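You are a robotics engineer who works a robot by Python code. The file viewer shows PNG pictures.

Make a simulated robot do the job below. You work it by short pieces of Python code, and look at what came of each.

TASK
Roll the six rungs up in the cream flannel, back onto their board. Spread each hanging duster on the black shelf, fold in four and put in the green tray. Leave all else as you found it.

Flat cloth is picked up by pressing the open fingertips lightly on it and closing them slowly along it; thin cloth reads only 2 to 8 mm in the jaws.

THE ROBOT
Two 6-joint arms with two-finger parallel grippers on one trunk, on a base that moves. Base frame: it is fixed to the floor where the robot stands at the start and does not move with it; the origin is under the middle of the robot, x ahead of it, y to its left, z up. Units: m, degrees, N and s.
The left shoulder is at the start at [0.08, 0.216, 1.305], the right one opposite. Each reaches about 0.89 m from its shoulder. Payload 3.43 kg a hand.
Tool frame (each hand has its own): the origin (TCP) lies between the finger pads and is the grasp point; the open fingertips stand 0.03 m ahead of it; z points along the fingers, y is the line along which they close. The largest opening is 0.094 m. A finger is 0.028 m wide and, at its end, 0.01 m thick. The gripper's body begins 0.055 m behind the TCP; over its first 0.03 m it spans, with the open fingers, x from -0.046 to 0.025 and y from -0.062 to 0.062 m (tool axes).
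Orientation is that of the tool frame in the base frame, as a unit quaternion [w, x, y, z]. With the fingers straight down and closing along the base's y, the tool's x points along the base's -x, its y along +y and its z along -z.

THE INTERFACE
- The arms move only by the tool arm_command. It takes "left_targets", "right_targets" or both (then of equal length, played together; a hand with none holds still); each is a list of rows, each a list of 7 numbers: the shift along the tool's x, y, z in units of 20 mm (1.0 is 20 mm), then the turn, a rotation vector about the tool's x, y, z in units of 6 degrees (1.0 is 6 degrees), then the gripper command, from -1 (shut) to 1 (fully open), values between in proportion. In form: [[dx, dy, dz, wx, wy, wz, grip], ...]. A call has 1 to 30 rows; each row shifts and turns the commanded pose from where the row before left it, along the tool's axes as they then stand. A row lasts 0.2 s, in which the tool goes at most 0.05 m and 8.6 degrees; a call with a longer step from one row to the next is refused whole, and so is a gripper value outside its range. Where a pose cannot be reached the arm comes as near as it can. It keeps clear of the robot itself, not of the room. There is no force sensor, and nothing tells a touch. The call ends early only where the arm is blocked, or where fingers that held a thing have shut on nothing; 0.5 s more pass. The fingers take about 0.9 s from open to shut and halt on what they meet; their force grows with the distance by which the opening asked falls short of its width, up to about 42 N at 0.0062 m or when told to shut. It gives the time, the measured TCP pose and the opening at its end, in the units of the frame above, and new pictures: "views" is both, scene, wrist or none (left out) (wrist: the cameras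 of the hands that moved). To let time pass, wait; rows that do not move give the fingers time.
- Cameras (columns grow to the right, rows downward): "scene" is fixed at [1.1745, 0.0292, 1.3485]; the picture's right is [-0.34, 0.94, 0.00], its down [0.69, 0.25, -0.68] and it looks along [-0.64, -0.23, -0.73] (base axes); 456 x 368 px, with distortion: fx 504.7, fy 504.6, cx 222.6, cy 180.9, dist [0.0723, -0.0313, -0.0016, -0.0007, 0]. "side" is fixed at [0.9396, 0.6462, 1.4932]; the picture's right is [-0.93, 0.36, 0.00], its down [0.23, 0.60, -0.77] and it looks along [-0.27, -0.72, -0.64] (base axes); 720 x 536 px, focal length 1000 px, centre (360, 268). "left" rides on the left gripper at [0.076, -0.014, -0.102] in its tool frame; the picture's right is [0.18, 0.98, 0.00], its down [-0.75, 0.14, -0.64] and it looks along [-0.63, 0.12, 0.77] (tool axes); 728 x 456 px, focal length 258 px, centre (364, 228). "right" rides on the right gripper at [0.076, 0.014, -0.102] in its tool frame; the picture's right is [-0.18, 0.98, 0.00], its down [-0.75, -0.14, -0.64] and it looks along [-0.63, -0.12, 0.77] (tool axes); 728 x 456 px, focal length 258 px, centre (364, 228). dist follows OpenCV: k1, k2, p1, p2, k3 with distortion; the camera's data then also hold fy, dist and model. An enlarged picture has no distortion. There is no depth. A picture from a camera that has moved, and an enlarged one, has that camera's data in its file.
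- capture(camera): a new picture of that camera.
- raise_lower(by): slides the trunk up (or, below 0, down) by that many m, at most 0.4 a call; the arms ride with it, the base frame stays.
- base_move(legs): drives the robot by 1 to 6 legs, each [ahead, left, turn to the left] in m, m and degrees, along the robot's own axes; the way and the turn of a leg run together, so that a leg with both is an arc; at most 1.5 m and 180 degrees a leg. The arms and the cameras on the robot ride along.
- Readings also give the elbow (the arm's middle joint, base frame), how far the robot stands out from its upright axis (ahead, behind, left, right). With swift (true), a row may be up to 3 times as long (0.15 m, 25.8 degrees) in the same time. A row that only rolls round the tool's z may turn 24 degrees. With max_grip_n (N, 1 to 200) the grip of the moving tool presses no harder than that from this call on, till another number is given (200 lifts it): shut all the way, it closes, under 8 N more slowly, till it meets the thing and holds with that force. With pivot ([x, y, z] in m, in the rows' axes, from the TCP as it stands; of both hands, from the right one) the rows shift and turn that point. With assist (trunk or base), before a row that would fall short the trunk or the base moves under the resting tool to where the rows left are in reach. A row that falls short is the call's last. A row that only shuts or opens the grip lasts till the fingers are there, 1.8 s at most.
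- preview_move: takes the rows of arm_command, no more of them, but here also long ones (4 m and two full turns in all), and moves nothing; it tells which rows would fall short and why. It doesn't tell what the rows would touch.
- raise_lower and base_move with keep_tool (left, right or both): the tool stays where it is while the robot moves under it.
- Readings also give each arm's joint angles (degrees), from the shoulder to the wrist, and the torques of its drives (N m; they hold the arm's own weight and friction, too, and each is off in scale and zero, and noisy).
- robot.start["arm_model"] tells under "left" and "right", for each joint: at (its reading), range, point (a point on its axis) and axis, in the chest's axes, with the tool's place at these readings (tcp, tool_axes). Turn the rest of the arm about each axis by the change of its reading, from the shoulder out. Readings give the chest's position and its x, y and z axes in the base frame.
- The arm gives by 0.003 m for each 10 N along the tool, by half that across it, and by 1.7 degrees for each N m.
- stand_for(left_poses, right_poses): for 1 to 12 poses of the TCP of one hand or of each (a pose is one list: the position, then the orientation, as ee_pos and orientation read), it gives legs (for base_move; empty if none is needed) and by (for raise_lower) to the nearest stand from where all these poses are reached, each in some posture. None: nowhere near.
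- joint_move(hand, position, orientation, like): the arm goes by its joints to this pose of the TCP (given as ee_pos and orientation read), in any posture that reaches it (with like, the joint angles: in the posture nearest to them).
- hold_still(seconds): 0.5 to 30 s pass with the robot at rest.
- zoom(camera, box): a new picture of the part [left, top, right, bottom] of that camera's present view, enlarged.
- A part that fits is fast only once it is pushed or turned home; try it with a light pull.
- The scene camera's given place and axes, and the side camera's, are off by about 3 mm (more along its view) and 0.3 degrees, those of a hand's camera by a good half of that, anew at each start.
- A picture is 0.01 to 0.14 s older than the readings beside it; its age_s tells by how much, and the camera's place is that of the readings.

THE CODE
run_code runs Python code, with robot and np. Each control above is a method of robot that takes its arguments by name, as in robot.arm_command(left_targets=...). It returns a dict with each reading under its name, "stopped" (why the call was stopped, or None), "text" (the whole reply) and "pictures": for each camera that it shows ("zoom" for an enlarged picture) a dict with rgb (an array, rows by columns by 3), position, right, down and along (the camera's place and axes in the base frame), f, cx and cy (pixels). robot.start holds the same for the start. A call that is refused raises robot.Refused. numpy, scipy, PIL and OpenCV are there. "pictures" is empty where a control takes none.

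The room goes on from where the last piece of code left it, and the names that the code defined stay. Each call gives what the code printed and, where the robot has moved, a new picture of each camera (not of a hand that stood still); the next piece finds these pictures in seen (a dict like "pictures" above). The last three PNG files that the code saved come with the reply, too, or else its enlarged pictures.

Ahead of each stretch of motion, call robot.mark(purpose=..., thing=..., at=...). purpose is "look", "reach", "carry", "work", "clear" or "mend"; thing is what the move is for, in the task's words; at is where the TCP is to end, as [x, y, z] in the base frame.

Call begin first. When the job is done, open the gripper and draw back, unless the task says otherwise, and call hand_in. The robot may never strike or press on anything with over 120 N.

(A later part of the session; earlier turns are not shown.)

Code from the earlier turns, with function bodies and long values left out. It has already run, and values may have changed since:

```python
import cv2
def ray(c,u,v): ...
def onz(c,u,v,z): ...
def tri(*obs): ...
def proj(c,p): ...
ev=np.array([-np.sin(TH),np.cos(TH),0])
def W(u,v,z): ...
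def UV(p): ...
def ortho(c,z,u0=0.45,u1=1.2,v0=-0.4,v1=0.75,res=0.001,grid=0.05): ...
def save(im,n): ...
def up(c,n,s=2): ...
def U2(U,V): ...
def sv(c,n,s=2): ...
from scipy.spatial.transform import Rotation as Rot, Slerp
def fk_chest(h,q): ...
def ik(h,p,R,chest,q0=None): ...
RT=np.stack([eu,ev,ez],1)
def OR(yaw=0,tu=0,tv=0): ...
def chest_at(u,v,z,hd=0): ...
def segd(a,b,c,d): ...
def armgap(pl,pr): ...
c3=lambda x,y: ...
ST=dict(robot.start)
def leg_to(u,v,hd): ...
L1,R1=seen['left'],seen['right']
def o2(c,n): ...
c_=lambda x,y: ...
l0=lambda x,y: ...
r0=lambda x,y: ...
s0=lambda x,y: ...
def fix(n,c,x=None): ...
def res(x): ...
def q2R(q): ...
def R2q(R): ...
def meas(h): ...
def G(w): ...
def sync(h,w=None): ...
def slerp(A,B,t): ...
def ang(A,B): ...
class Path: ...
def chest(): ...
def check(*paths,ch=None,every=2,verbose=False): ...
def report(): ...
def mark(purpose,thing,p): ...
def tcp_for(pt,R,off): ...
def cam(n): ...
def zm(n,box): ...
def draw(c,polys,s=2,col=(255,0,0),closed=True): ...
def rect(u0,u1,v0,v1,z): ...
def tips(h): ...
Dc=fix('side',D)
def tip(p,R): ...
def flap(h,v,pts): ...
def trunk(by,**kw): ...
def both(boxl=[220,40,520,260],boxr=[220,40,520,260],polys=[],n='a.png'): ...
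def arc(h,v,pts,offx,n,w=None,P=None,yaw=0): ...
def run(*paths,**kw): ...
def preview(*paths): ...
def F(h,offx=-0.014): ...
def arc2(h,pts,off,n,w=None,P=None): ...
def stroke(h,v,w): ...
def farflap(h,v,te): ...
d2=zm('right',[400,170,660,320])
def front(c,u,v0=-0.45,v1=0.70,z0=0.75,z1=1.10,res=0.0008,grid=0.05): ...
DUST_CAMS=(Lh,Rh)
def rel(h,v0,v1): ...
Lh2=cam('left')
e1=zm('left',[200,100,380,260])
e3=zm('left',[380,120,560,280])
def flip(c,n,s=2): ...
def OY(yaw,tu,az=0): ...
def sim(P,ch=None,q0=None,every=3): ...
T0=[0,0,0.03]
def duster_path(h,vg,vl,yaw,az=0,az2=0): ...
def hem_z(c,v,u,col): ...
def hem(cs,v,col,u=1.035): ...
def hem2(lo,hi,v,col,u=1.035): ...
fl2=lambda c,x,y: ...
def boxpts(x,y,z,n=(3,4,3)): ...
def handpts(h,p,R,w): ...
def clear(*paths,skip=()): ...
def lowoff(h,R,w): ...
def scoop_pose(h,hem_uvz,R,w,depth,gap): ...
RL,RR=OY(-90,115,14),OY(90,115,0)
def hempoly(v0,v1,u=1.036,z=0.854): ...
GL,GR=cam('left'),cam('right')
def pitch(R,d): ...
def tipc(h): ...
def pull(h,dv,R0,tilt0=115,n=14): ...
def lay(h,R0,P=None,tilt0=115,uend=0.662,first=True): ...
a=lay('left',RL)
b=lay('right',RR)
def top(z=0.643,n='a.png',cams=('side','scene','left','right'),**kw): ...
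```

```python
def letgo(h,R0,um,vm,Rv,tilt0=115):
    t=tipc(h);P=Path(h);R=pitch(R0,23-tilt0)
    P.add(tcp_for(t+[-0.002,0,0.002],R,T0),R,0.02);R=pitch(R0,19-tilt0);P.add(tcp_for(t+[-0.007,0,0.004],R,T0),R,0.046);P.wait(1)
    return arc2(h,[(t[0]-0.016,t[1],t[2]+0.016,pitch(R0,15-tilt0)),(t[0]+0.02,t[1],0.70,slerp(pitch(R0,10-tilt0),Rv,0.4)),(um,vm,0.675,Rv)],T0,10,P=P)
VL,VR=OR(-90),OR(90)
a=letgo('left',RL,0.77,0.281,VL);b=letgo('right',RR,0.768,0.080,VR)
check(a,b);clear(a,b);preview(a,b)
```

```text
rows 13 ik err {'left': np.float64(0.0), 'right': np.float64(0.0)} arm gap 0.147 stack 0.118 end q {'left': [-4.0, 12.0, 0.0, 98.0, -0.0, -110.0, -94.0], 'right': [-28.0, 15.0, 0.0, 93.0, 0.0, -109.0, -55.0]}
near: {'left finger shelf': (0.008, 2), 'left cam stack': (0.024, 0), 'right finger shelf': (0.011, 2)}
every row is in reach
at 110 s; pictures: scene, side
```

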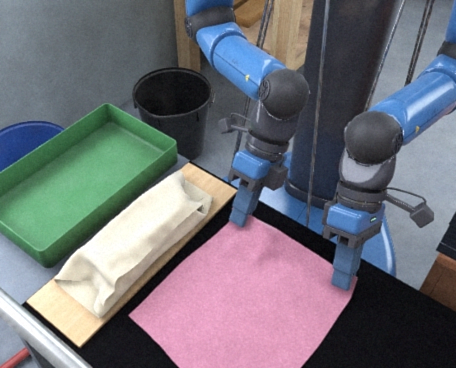

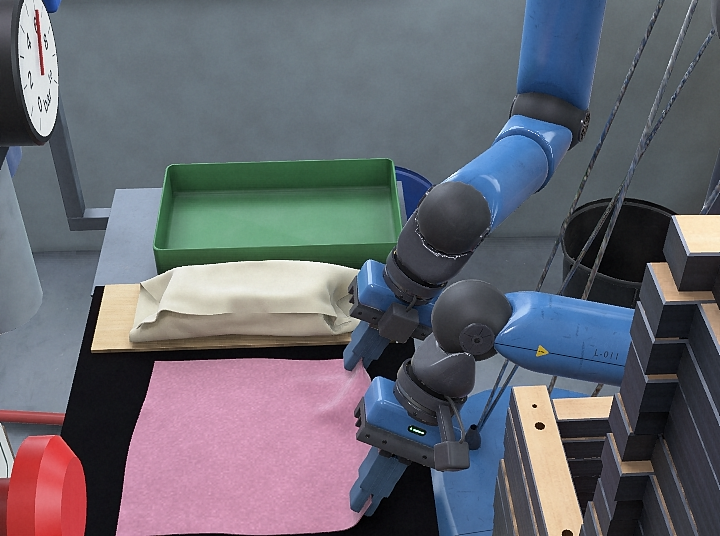

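```python
mark('clear','the pink duster',b.last[0]);run(a,b)
ST.update(robot.hold_still(seconds=1.5))
top()
```

```text
left [0.7697 0.2814 0.7053] err [-0.3  0.4  0.3] ang 0.3 w 0.0464 q [  -3.   12.    0.   98.    0. -110.  -94.] tq [0.15, 12.12, -0.2, 6.99, -0.08, -0.05, -0.17]
right [0.767  0.0808 0.7046] err [-1.   0.8 -0.4] ang 0.3 w 0.0456 q [ -28.   16.    0.   93.    0. -109.  -55.] tq [-1.25, 9.12, -1.17, 9.52, 0.12, 0.06, 0.19]
t 112.8 chest [0.2965 0.0306 1.1815] stopped None
at 114 s; pictures: scene, right, left, side, a.png
```

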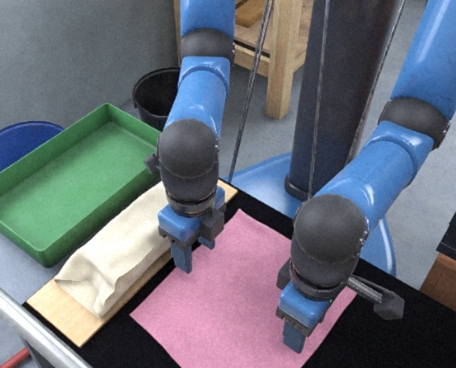

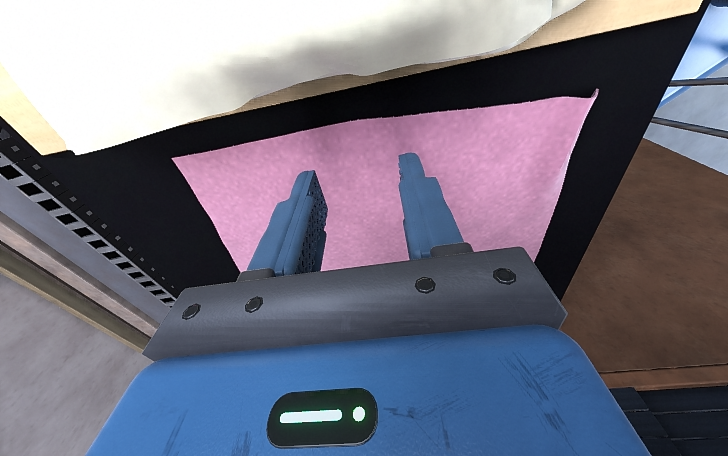

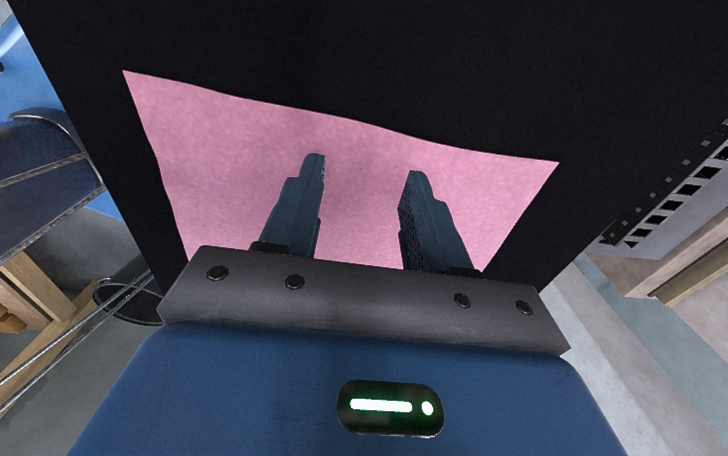

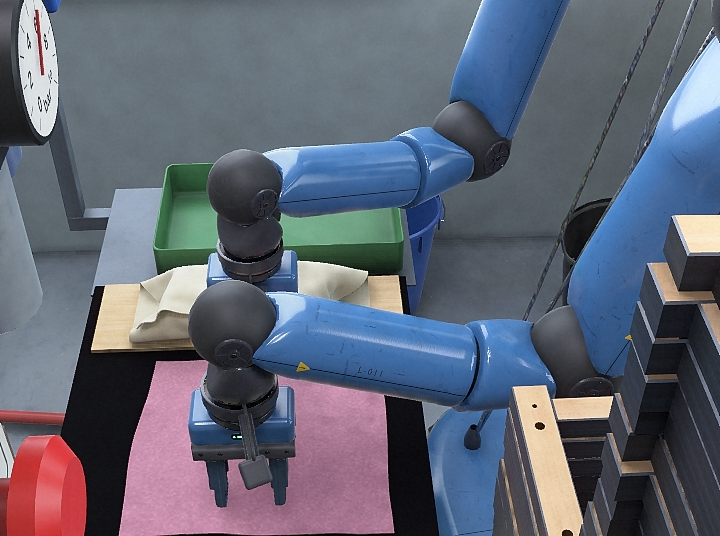

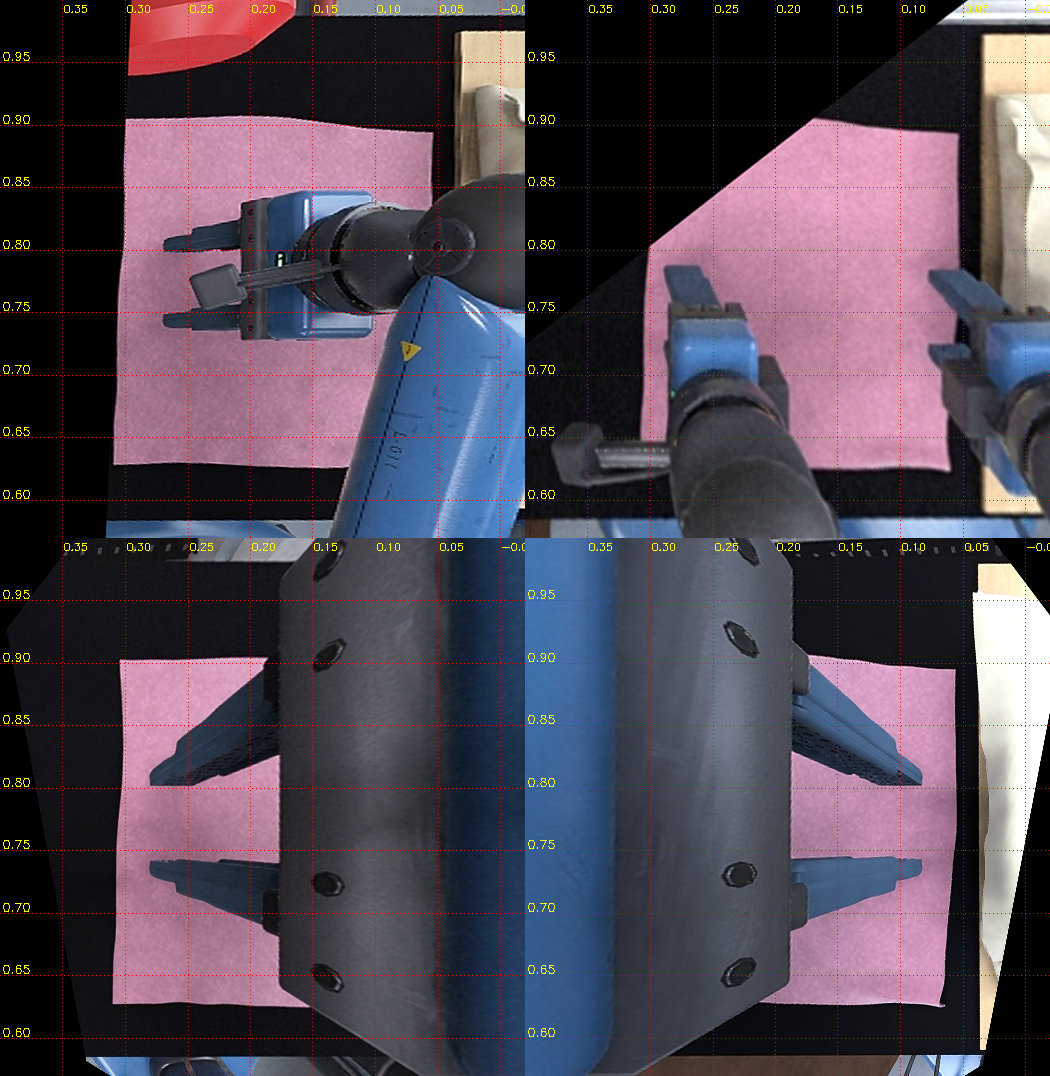

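```python
def press(P,u,v,z=0.6705):
    return P.to((u,v,z+0.009),n=2).to((u,v,z),n=2)
a=press(Path('left'),0.766,0.282,0.6705).to(w=0.0,n=7,ease=False).wait(2)
b=press(Path('right'),0.762,0.080,0.671).to(w=0.0,n=7,ease=False).wait(2)
mark('reach','the pink duster',b.last[0]);run(a,b)
both()
```

```text
left [0.7659 0.2818 0.6737] err [-0.1 -0.2  3.2] ang 0.2 w 0.0026 q [  -3.   10.    0.   94.    0. -105.  -94.] tq [0.65, 8.75, -0.13, 5.27, -0.4, 0.24, -0.17]
right [0.7606 0.0809 0.6722] err [-1.4  0.9  1.2] ang 0.3 w 0.0026 q [ -28.   14.    0.   90.    0. -104.  -55.] tq [-0.2, 7.56, -1.36, 7.94, 0.01, -0.29, 0.1]
t 119.5 chest [0.2953 0.0303 1.1815] stopped None
at 119 s; pictures: scene, right, left, side, a.png
```

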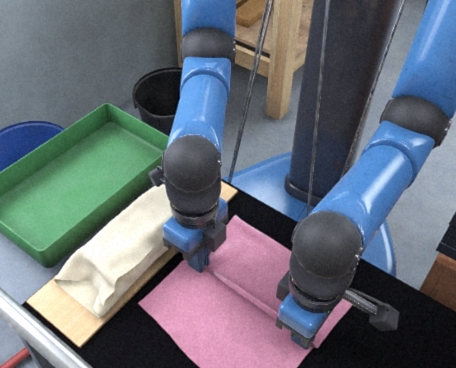

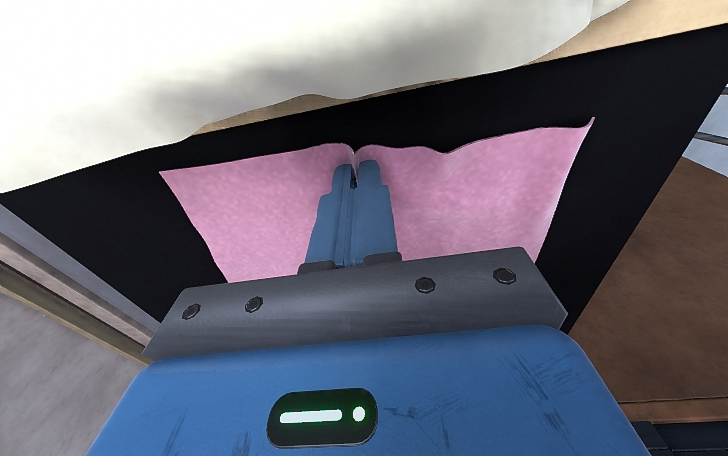

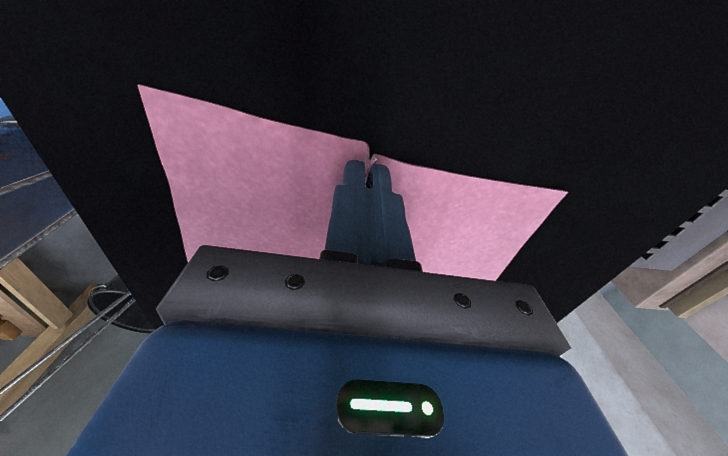

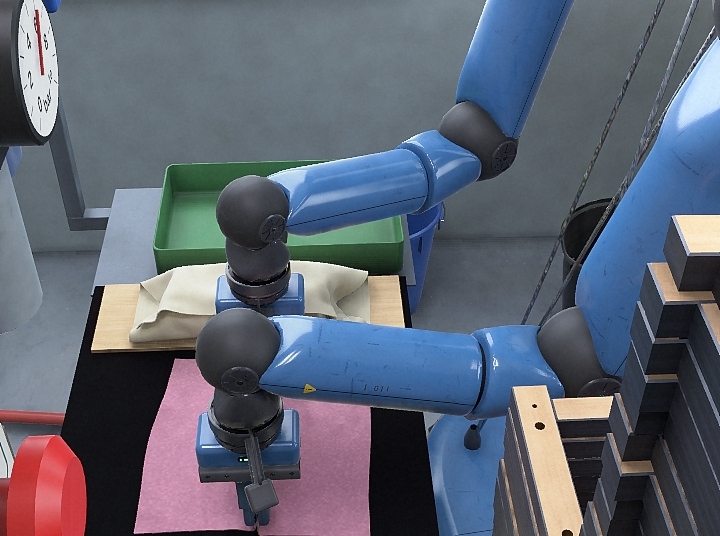

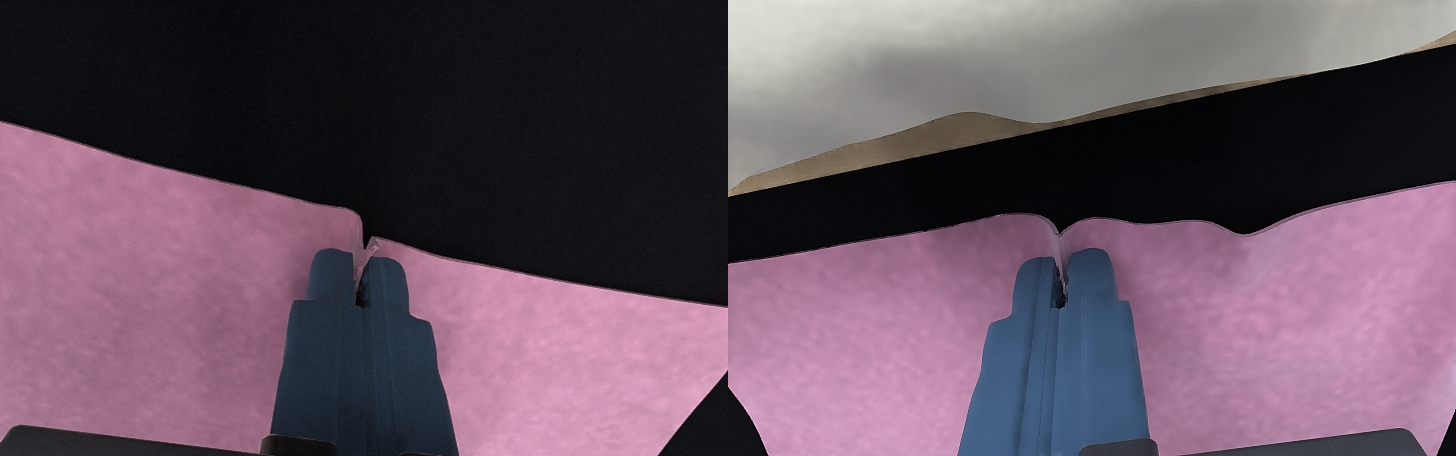

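```python
def fold1(h,Rv,uend=0.705,ztop=0.778):
    t=tipc(h);v=t[1];P=arc2(h,[(t[0]+0.012,v,0.70,pitch(Rv,8)),(t[0]+0.05,v,0.765,pitch(Rv,19)),(0.845,v,ztop,pitch(Rv,22))],T0,11).wait(2)
    return P
def fold1b(h,Rv,P=None,uend=0.712):
    P=P if P is not None else Path(h);v=(P.last[0]+RT.T@P.last[1]@np.array(T0))[1]
    return arc2(h,[(0.805,v,0.748,pitch(Rv,24)),(0.75,v,0.69,pitch(Rv,30)),(uend,v,0.659,pitch(Rv,35))],T0,12,P=P)
a=fold1('left',VL);b=fold1('right',VR)
check(fold1b('left',VL,fold1('left',VL)),fold1b('right',VR,fold1('right',VR)));preview(a,b)
mark('work','the pink duster',(0.695,0.08,0.684));run(a,b)
```

```text
rows 25 ik err {'left': np.float64(0.0), 'right': np.float64(0.0)} arm gap 0.2 stack 0.105 end q {'left': [-0.0, -20.0, 0.0, 121.0, 4.0, -66.0, -97.0], 'right': [-48.0, -7.0, 0.0, 110.0, -28.0, -82.0, -36.0]}
every row is in reach
left [0.8341 0.282  0.8061] err [0.4 0.  0.3] ang 0.2 w 0.0026 q [  -3.   15.    0.  111.    2. -104.  -93.] tq [0.4, 12.46, 0.01, 7.42, -0.28, 0.4, -0.1]
right [0.8336 0.0806 0.805 ] err [-0.1  0.6 -0.8] ang 0.3 w 0.0026 q [ -28.   19.    0.  105.  -13. -105.  -60.] tq [-0.48, 9.38, -0.99, 9.77, -0.26, 0.38, 0.17]
t 122.2 chest [0.2965 0.0305 1.1815] stopped None
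at 122 s; pictures: scene, right, left, side
```

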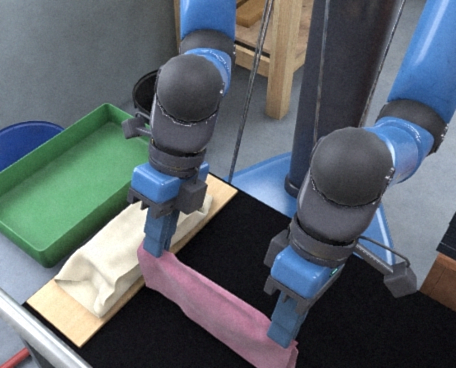

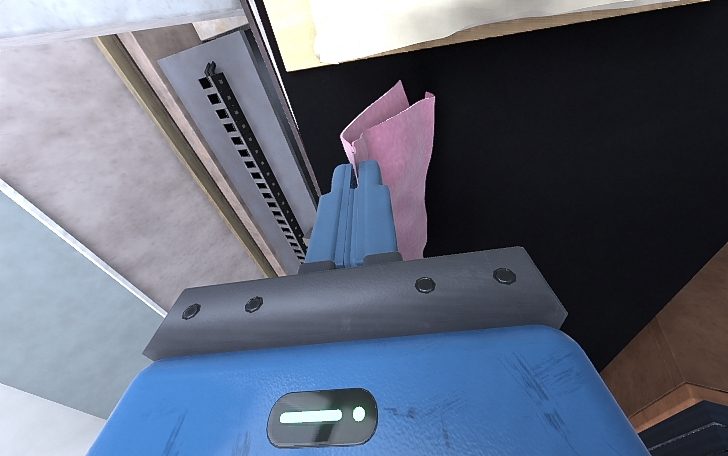

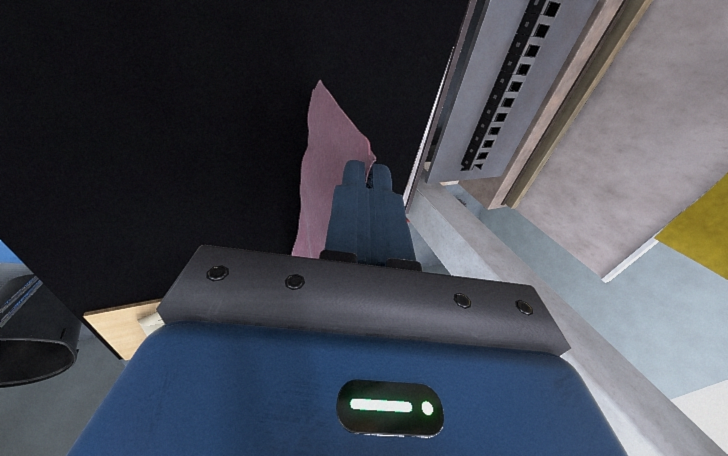

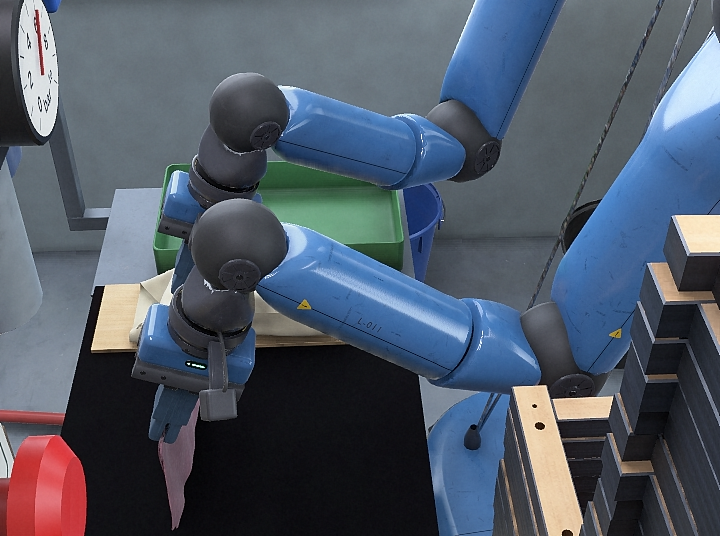

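```python
a=fold1b('left',VL,uend=0.705);b=fold1b('right',VR,uend=0.705)
clear(a,b);run(a,b);top()
```

```text
near: {'left finger shelf': (0.012, 12), 'right finger shelf': (0.012, 12), 'right body roll': (0.028, 10)}
left [0.6871 0.2822 0.6843] err [-0.7  0.2  0.7] ang 0.2 w 0.0026 q [  0. -21.   0. 122.   5. -66. -98.] tq [0.42, 3.07, -0.05, 7.83, -0.33, 0.57, -0.07]
right [0.6869 0.0804 0.6835] err [-0.9  0.4 -0.1] ang 0.1 w 0.0026 q [-49.  -8.   0. 111. -29. -82. -35.] tq [0.4, 4.14, -1.26, 10.09, -0.42, 0.11, 0.03]
t 127.0 chest [0.2964 0.0306 1.1815] stopped None
at 127 s; pictures: scene, right, left, side, a.png
```

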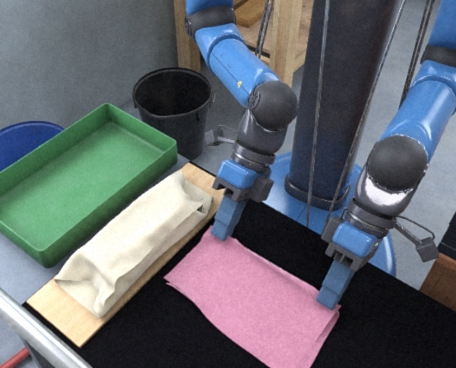

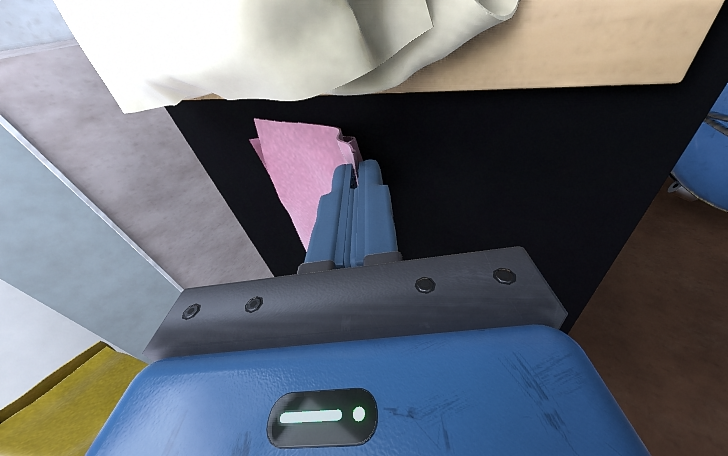

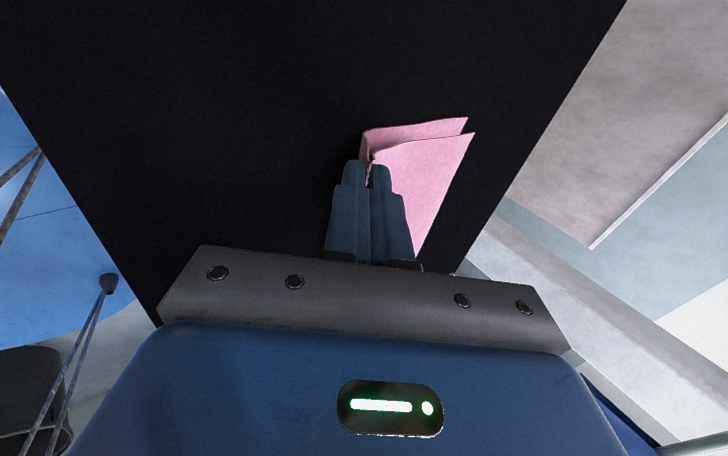

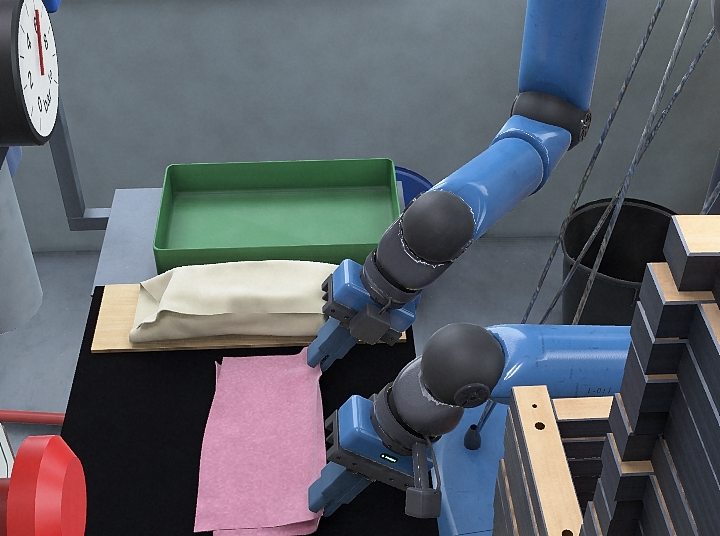

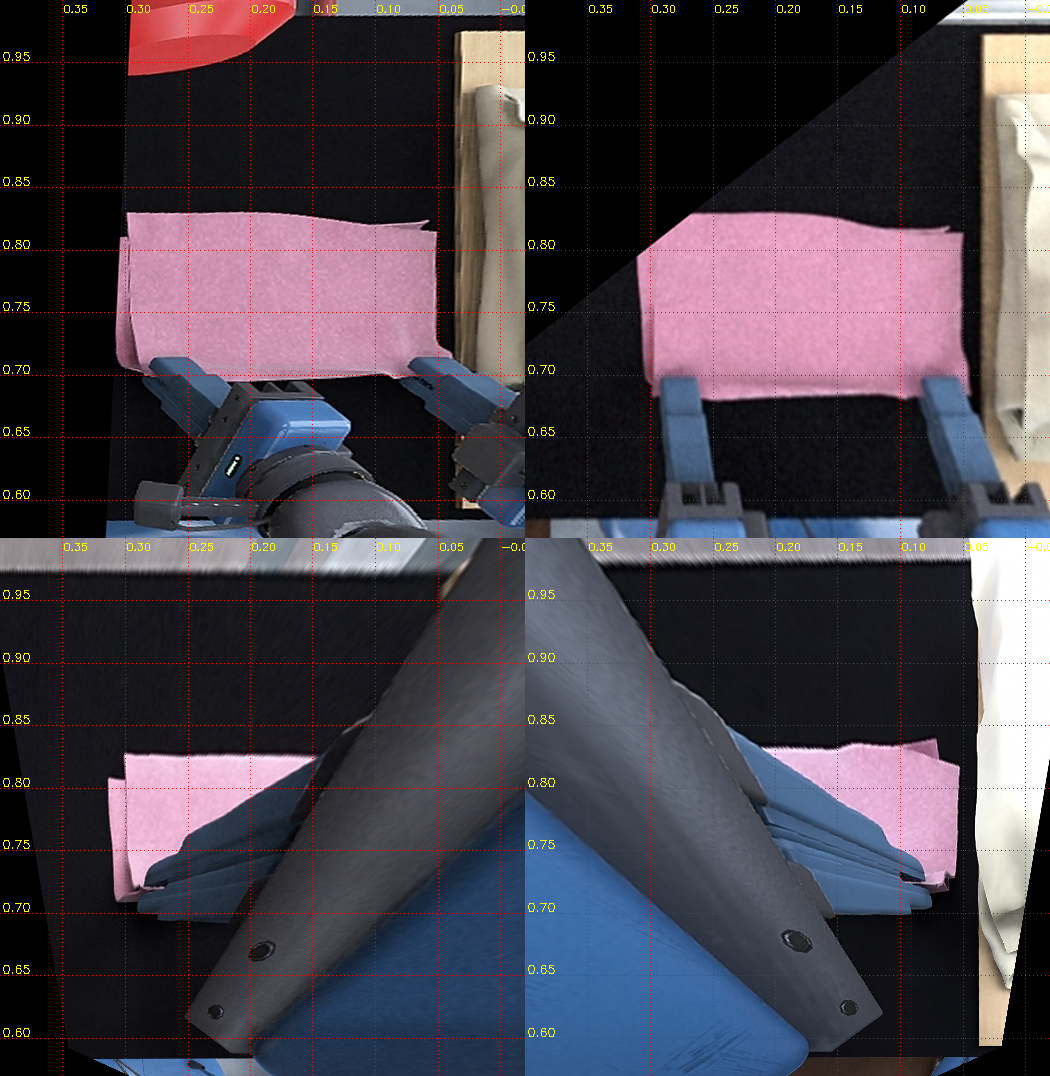

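```python
def letgo2(h,Rv,tilt=35,w=0.046):
    t=tipc(h);P=Path(h);R=pitch(Rv,tilt-4)
    P.add(tcp_for(t+[-0.002,0,0.002],R,T0),R,0.02);R=pitch(Rv,tilt-9);P.add(tcp_for(t+[-0.007,0,0.005],R,T0),R,w);P.wait(1)
    return P,t
def after_fold1(um,vm):
    a,t=letgo2('left',VL);arc2('left',[(t[0]-0.016,t[1],t[2]+0.018,pitch(VL,22)),(t[0]+0.02,0.30,0.74,pitch(VL,32)),(0.88,0.345,0.86,OY(-90,62,8))],T0,15,P=a)
    b,t=letgo2('right',VR);arc2('right',[(t[0]-0.016,t[1],t[2]+0.018,pitch(VR,22)),(t[0]+0.012,t[1]+0.04,0.705,OR(52,13)),(um,vm,0.682,OR(0,0))],T0,18,w=0.056,P=b)
    return a,b
a,b=after_fold1(0.755,0.18)
check(a,b);clear(a,b);preview(a,b)
```

```text
rows 21 ik err {'left': np.float64(0.0), 'right': np.float64(0.0)} arm gap 0.147 stack 0.087 end q {'left': [4.0, 2.0, 0.0, 123.0, 3.0, -63.0, -93.0], 'right': [-38.0, 24.0, 0.0, 81.0, 0.0, -106.0, 45.0]}
near: {'left finger shelf': (0.009, 3), 'right finger shelf': (0.009, 3)}
every row is in reach
at 127 s; pictures: scene, side
```

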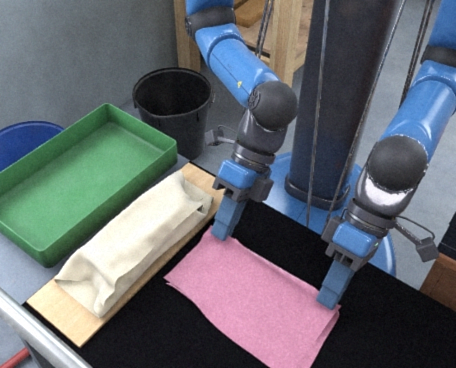

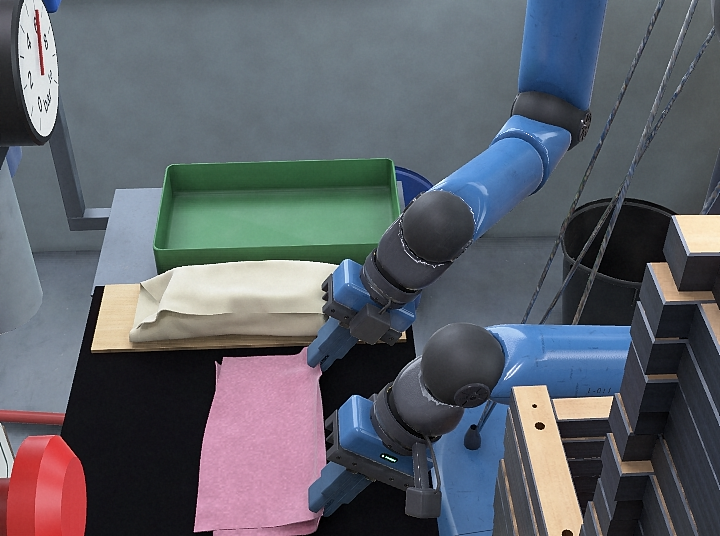

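```python
print('yel L front',*[UV(x) if i==0 else x for i,x in enumerate(tri(fl2(d2,128,711),(Lh2,499.5,174.5),(DUST_CAMS[0],444,247)))])
for v in [0.285,0.30,0.315,0.33,0.46,0.475,0.49,0.505]:
    za=hem_z(d2,v,1.035,'yellow');print(v,round(za,4),UV(tri((d2,*proj(d2,W(1.035,v,za))),(d2,*proj(d2,W(1.035,v,za))))[0]) if False else '',)
save(np.vstack([front(c,1.035,v0=0.25,v1=0.55,z0=0.835,z1=0.885,res=0.00022,grid=0.01) for c in (d2,e3,e1,GL)]),'a.png')
def SW(yaw,tu,sw):
    R=OR(yaw,tu);n=R[:,1]*np.sign(R[2,1]);return Rot.from_rotvec(n*np.radians(sw)).as_matrix()@R
YL,YR=SW(-90,115,28),SW(90,115,22)
for cz in (1.18,1.14,1.12):
    ch=(np.r_[chest()[0][:2],cz],chest()[1])
    for h,R,hp,q0 in [('left',YL,(1.035,0.49,0.853),[10,30,0,50,-145,-35,55]),('right',YR,(1.035,0.30,0.856),[-40,40,0,40,-140,-40,50]),('left',SW(-90,115,0),(1.035,-0.032,0.851),[-30,30,0,50,-145,-35,55]),('right',SW(90,115,-22),(1.035,-0.215,0.853),[0,30,0,50,-145,-35,55])]:
        q,e,pts=ik(h,RT@scoop_pose(h,hp,R,0.07,0.018,0.008),R,ch,q0);print(cz,h,hp[1],q.round(),round(e,1),'elbow',(pts[3]@RT).round(3),'wrist',(pts[5]@RT).round(3))
```

```text
yel L front [1.0332 0.512  0.8519] [0.0013, 0.0013, 0.0012]
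0.285 0.8548 
0.3 0.857 
0.315 0.8542 
0.33 0.8536 
0.46 0.8544 
0.475 0.8538 
0.49 0.8522 
0.505 0.8528 
1.18 left 0.49 [   8.   30.    0.   51. -154.  -35.   75.] 0.0 elbow [0.553 0.309 0.883] wrist [0.85  0.388 0.796]
1.18 right 0.3 [ -34.   51.    0.   13. -159.  -49.   60.] 14.5 elbow [0.631 0.029 0.982] wrist [0.832 0.209 0.81 ]
1.18 left -0.032 [ -38.   48.    0.   13. -148.  -61.   59.] 0.0 elbow [0.603 0.102 0.968] wrist [ 0.827 -0.032  0.784]
1.18 right -0.215 [   2.   14.    0.   74. -133.  -38.   47.] 0.0 elbow [ 0.526 -0.162  0.838] wrist [ 0.841 -0.134  0.792]
1.14 left 0.49 [   8.   28.    0.   62. -147.  -27.   67.] 0.0 elbow [0.543 0.306 0.837] wrist [0.85  0.388 0.796]
1.14 right 0.3 [ -35.   50.    0.   21. -157.  -46.   56.] 0.0 elbow [0.627 0.027 0.935] wrist [0.841 0.219 0.795]
1.14 left -0.032 [ -38.   38.    0.   42. -140.  -46.   46.] 0.0 elbow [0.564 0.125 0.877] wrist [ 0.827 -0.032  0.784]
1.14 right -0.215 [   2.   14.    0.   82. -124.  -33.   37.] 0.0 elbow [ 0.523 -0.163  0.797] wrist [ 0.841 -0.134  0.792]
1.12 left 0.49 [   8.   27.    0.   66. -142.  -24.   61.] 0.0 elbow [0.542 0.306 0.815] wrist [0.85  0.388 0.796]
1.12 right 0.3 [ -35.   45.    0.   34. -153.  -38.   51.] 0.0 elbow [0.614 0.016 0.892] wrist [0.841 0.219 0.795]
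1.12 left -0.032 [ -38.   36.    0.   48. -137.  -43.   41.] 0.0 elbow [0.559 0.129 0.85 ] wrist [ 0.827 -0.032  0.784]
1.12 right -0.215 [   2.   14.    0.   86. -120.  -31.   31.] 0.0 elbow [ 0.523 -0.163  0.777] wrist [ 0.841 -0.134  0.792]
at 127 s; pictures: a.png
```

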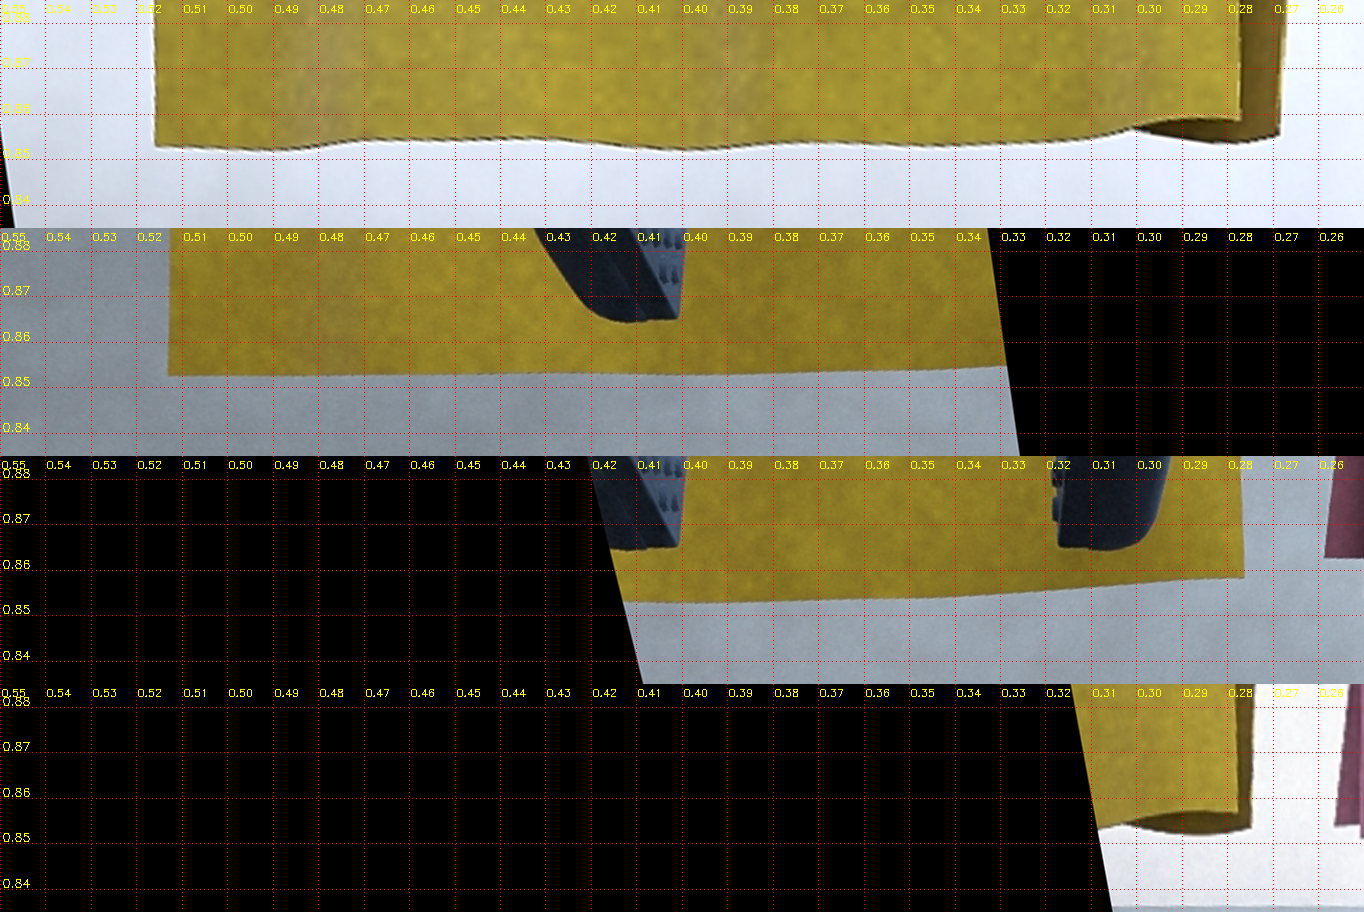

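```python
YL,YR=SW(-90,115,28),SW(90,115,20)
pw=scoop_pose('left',(1.036,0.490,0.8525),YL,0.07,-0.022,0.012)+[0,0,0.05];pwt=pw+RT.T@YL@np.array(T0)
_,b=after_fold1(0.755,0.18)
a,t=letgo2('left',VL);arc2('left',[(t[0]-0.016,t[1],t[2]+0.018,pitch(VL,22)),(t[0]+0.03,0.305,0.74,SW(-90,32,8)),(0.87,0.41,0.86,SW(-90,75,27)),(*pwt,YL)],T0,23,w=0.07,P=a)
sim(a,every=4);check(a,b);clear(a,b);preview(a,b);print(max(np.linalg.norm(np.array(r_)[3:6])*6 for r_ in a.rows()+b.rows()))
```

```text
0 [0.688 0.282 0.684] [ -0. -21.   0. 122.   4. -66. -98.] 0.0 elbow [0.25 0.24 0.83]
   4 [0.679 0.282 0.701] [ -1. -16.   0. 124.   2. -86. -96.] 0.0 elbow [0.29 0.25 0.82]
   8 [0.707 0.296 0.755] [ -3. -13.   0. 130.  -5. -86. -93.] 0.0 elbow [0.3  0.25 0.82]
   12 [0.773 0.335 0.814] [ -1.  -8.   0. 128. -11. -72. -89.] 0.0 elbow [0.34 0.25 0.82]
   16 [0.827 0.383 0.858] [  1.  -5.   0. 121. -22. -49. -77.] 0.0 elbow [0.35 0.26 0.82]
   20 [0.893 0.426 0.884] [  5.   3.   0. 104. -44. -22. -48.] 0.0 elbow [0.4  0.27 0.82]
   24 [0.96  0.456 0.899] [   6.   16.    0.   81. -125.  -19.   41.] 0.0 elbow [0.48 0.29 0.84]
   26 [0.985 0.466 0.904] [   7.   22.    0.   70. -143.  -26.   62.] 0.0 elbow [0.51 0.29 0.86]
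left max step [ 1.  3.  0.  6. 25.  8. 27.] err 0.0 J5 -143.0 4.0 J7 -98.0 62.0
rows 26 ik err {'left': np.float64(0.0), 'right': np.float64(0.0)} arm gap 0.152 stack 0.078 end q {'left': [7.0, 22.0, 0.0, 70.0, -143.0, -26.0, 62.0], 'right': [-38.0, 24.0, 0.0, 81.0, 0.0, -106.0, 45.0]}
near: {'left finger shelf': (0.009, 3), 'left finger dusters': (0.0, 26), 'right finger shelf': (0.009, 3)}
every row is in reach
7.033996789439877
at 127 s; pictures: scene, side
```

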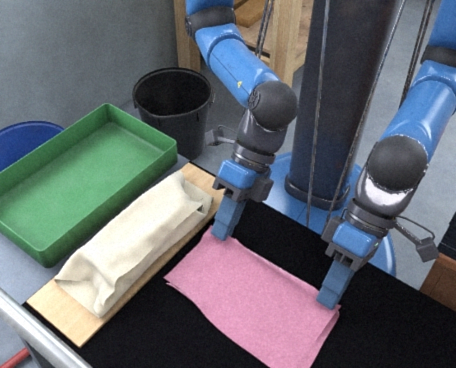

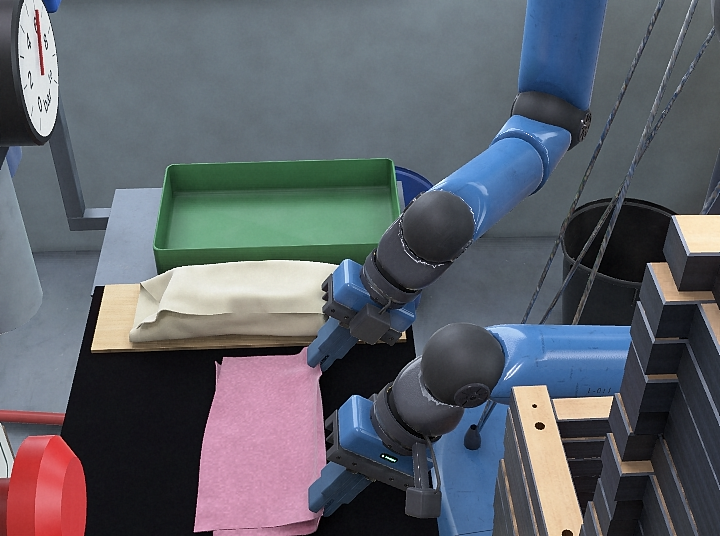

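```python
ims=[]
for c in (DUST_CAMS[0],Lh2,DUST_CAMS[1],fix('right',R1)):
    im=c['rgb'].copy()
    for px,col in [((60,490),(255,0,0)),((40,70),(0,255,0))]:
        o,d=ray(Dc,*px)
        for v in np.arange(0.35,0.85,0.05):
            p=o+d*(v-o@ev)/(d@ev)
            if (p-c['position'])@c['along']>0.02:
                q=proj(c,p);cv2.circle(im,(int(q[0]),int(q[1])),3,col,1);cv2.putText(im,f'{v:.2f}',(int(q[0])+4,int(q[1])),0,0.35,col,1)
    ims.append(im)
save(np.vstack([np.hstack(ims[:2]),np.hstack(ims[2:])]),'a.png')
o,d=ray(Dc,60,490);print([UV(o+d*(v-o@ev)/(d@ev)).round(2) for v in (0.45,0.55,0.65,0.75)])
```

```text
[array([0.88, 0.45, 0.91]), array([0.84, 0.55, 1.04]), array([0.8 , 0.65, 1.16]), array([0.76, 0.75, 1.29])]
at 127 s; pictures: a.png
```

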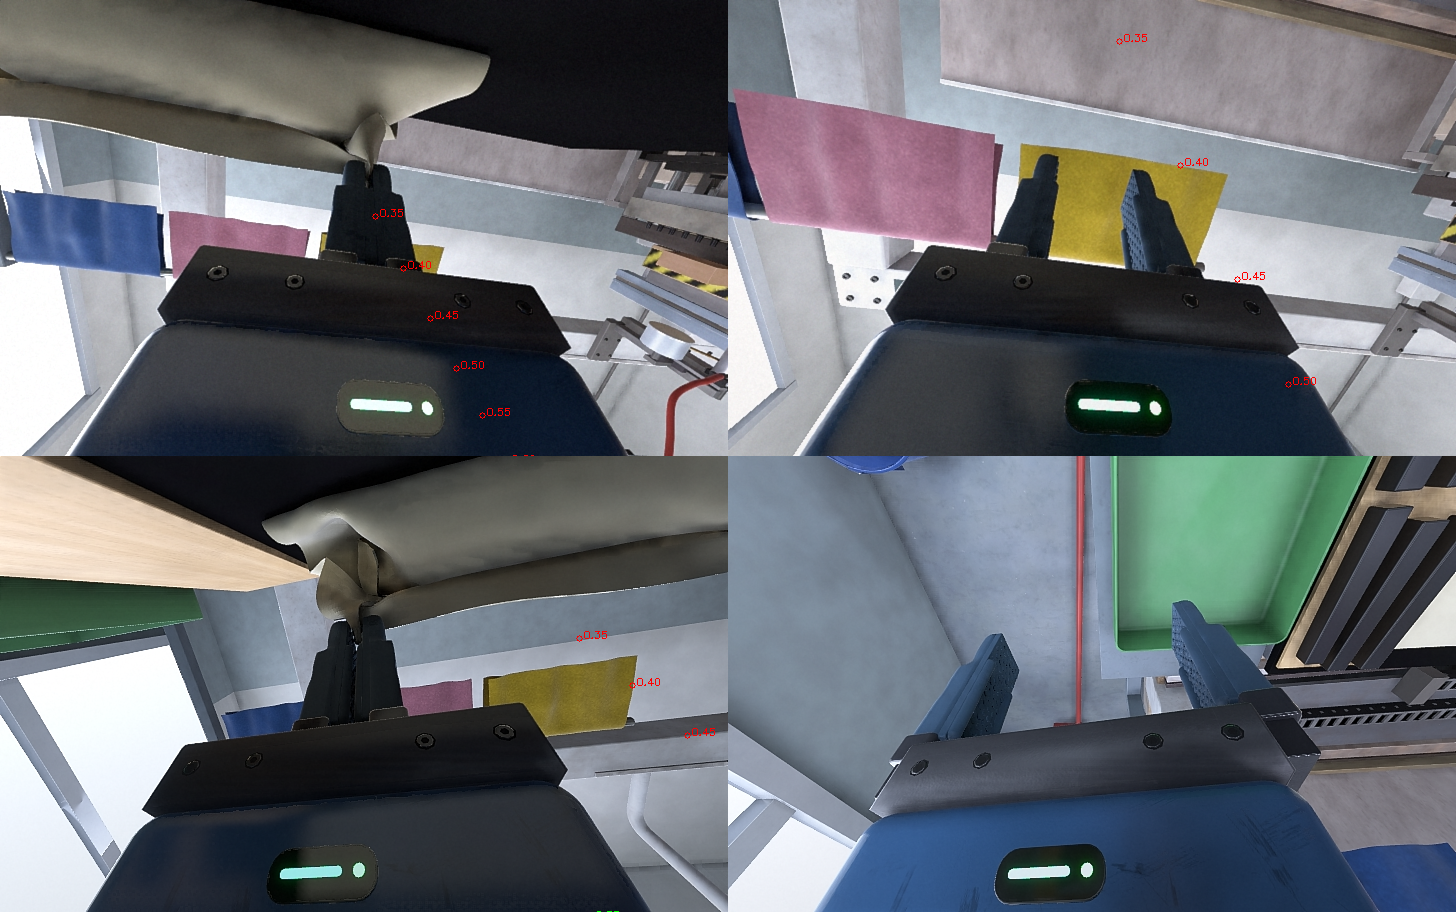

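```python
pw=scoop_pose('left',(1.036,0.490,0.8525),YL,0.07,-0.038,0.012)+[0,0,0.05];pwt=pw+RT.T@YL@np.array(T0)
_,b=after_fold1(0.755,0.18)
a,t=letgo2('left',VL);arc2('left',[(t[0]-0.016,t[1],t[2]+0.018,pitch(VL,22)),(t[0]+0.03,0.305,0.74,SW(-90,32,8)),(0.865,0.405,0.855,SW(-90,75,28)),(*pwt,YL)],T0,23,w=0.07,P=a)
sim(a,every=0);clear(a,b)
mark('reach','the pink duster',b.last[0]);run(a,b)
top(cams=('side','scene','right'))
```

```text
left max step [ 1.  3.  0.  6. 23.  8. 25.] err 0.0 J5 -142.0 4.0 J7 -98.0 61.0
near: {'left finger shelf': (0.009, 3), 'left finger dusters': (0.004, 26), 'right finger shelf': (0.009, 3)}
left [0.9722 0.4582 0.8979] err [ 0.4  0.1 -0.1] ang 0.3 w 0.0697 q [   6.   19.    0.   73. -141.  -26.   60.] tq [0.5, 15.8, -0.04, 8.0, -0.44, -0.83, -0.08]
right [0.754  0.1805 0.7112] err [-1.   0.5 -0.8] ang 0.4 w 0.0558 q [ -38.   24.    0.   81.    0. -106.   45.] tq [-0.38, 11.05, -1.04, 9.84, 0.28, 0.02, 0.09]
t 132.6 chest [0.2965 0.0306 1.1815] stopped None
at 133 s; pictures: scene, right, left, side, a.png
```

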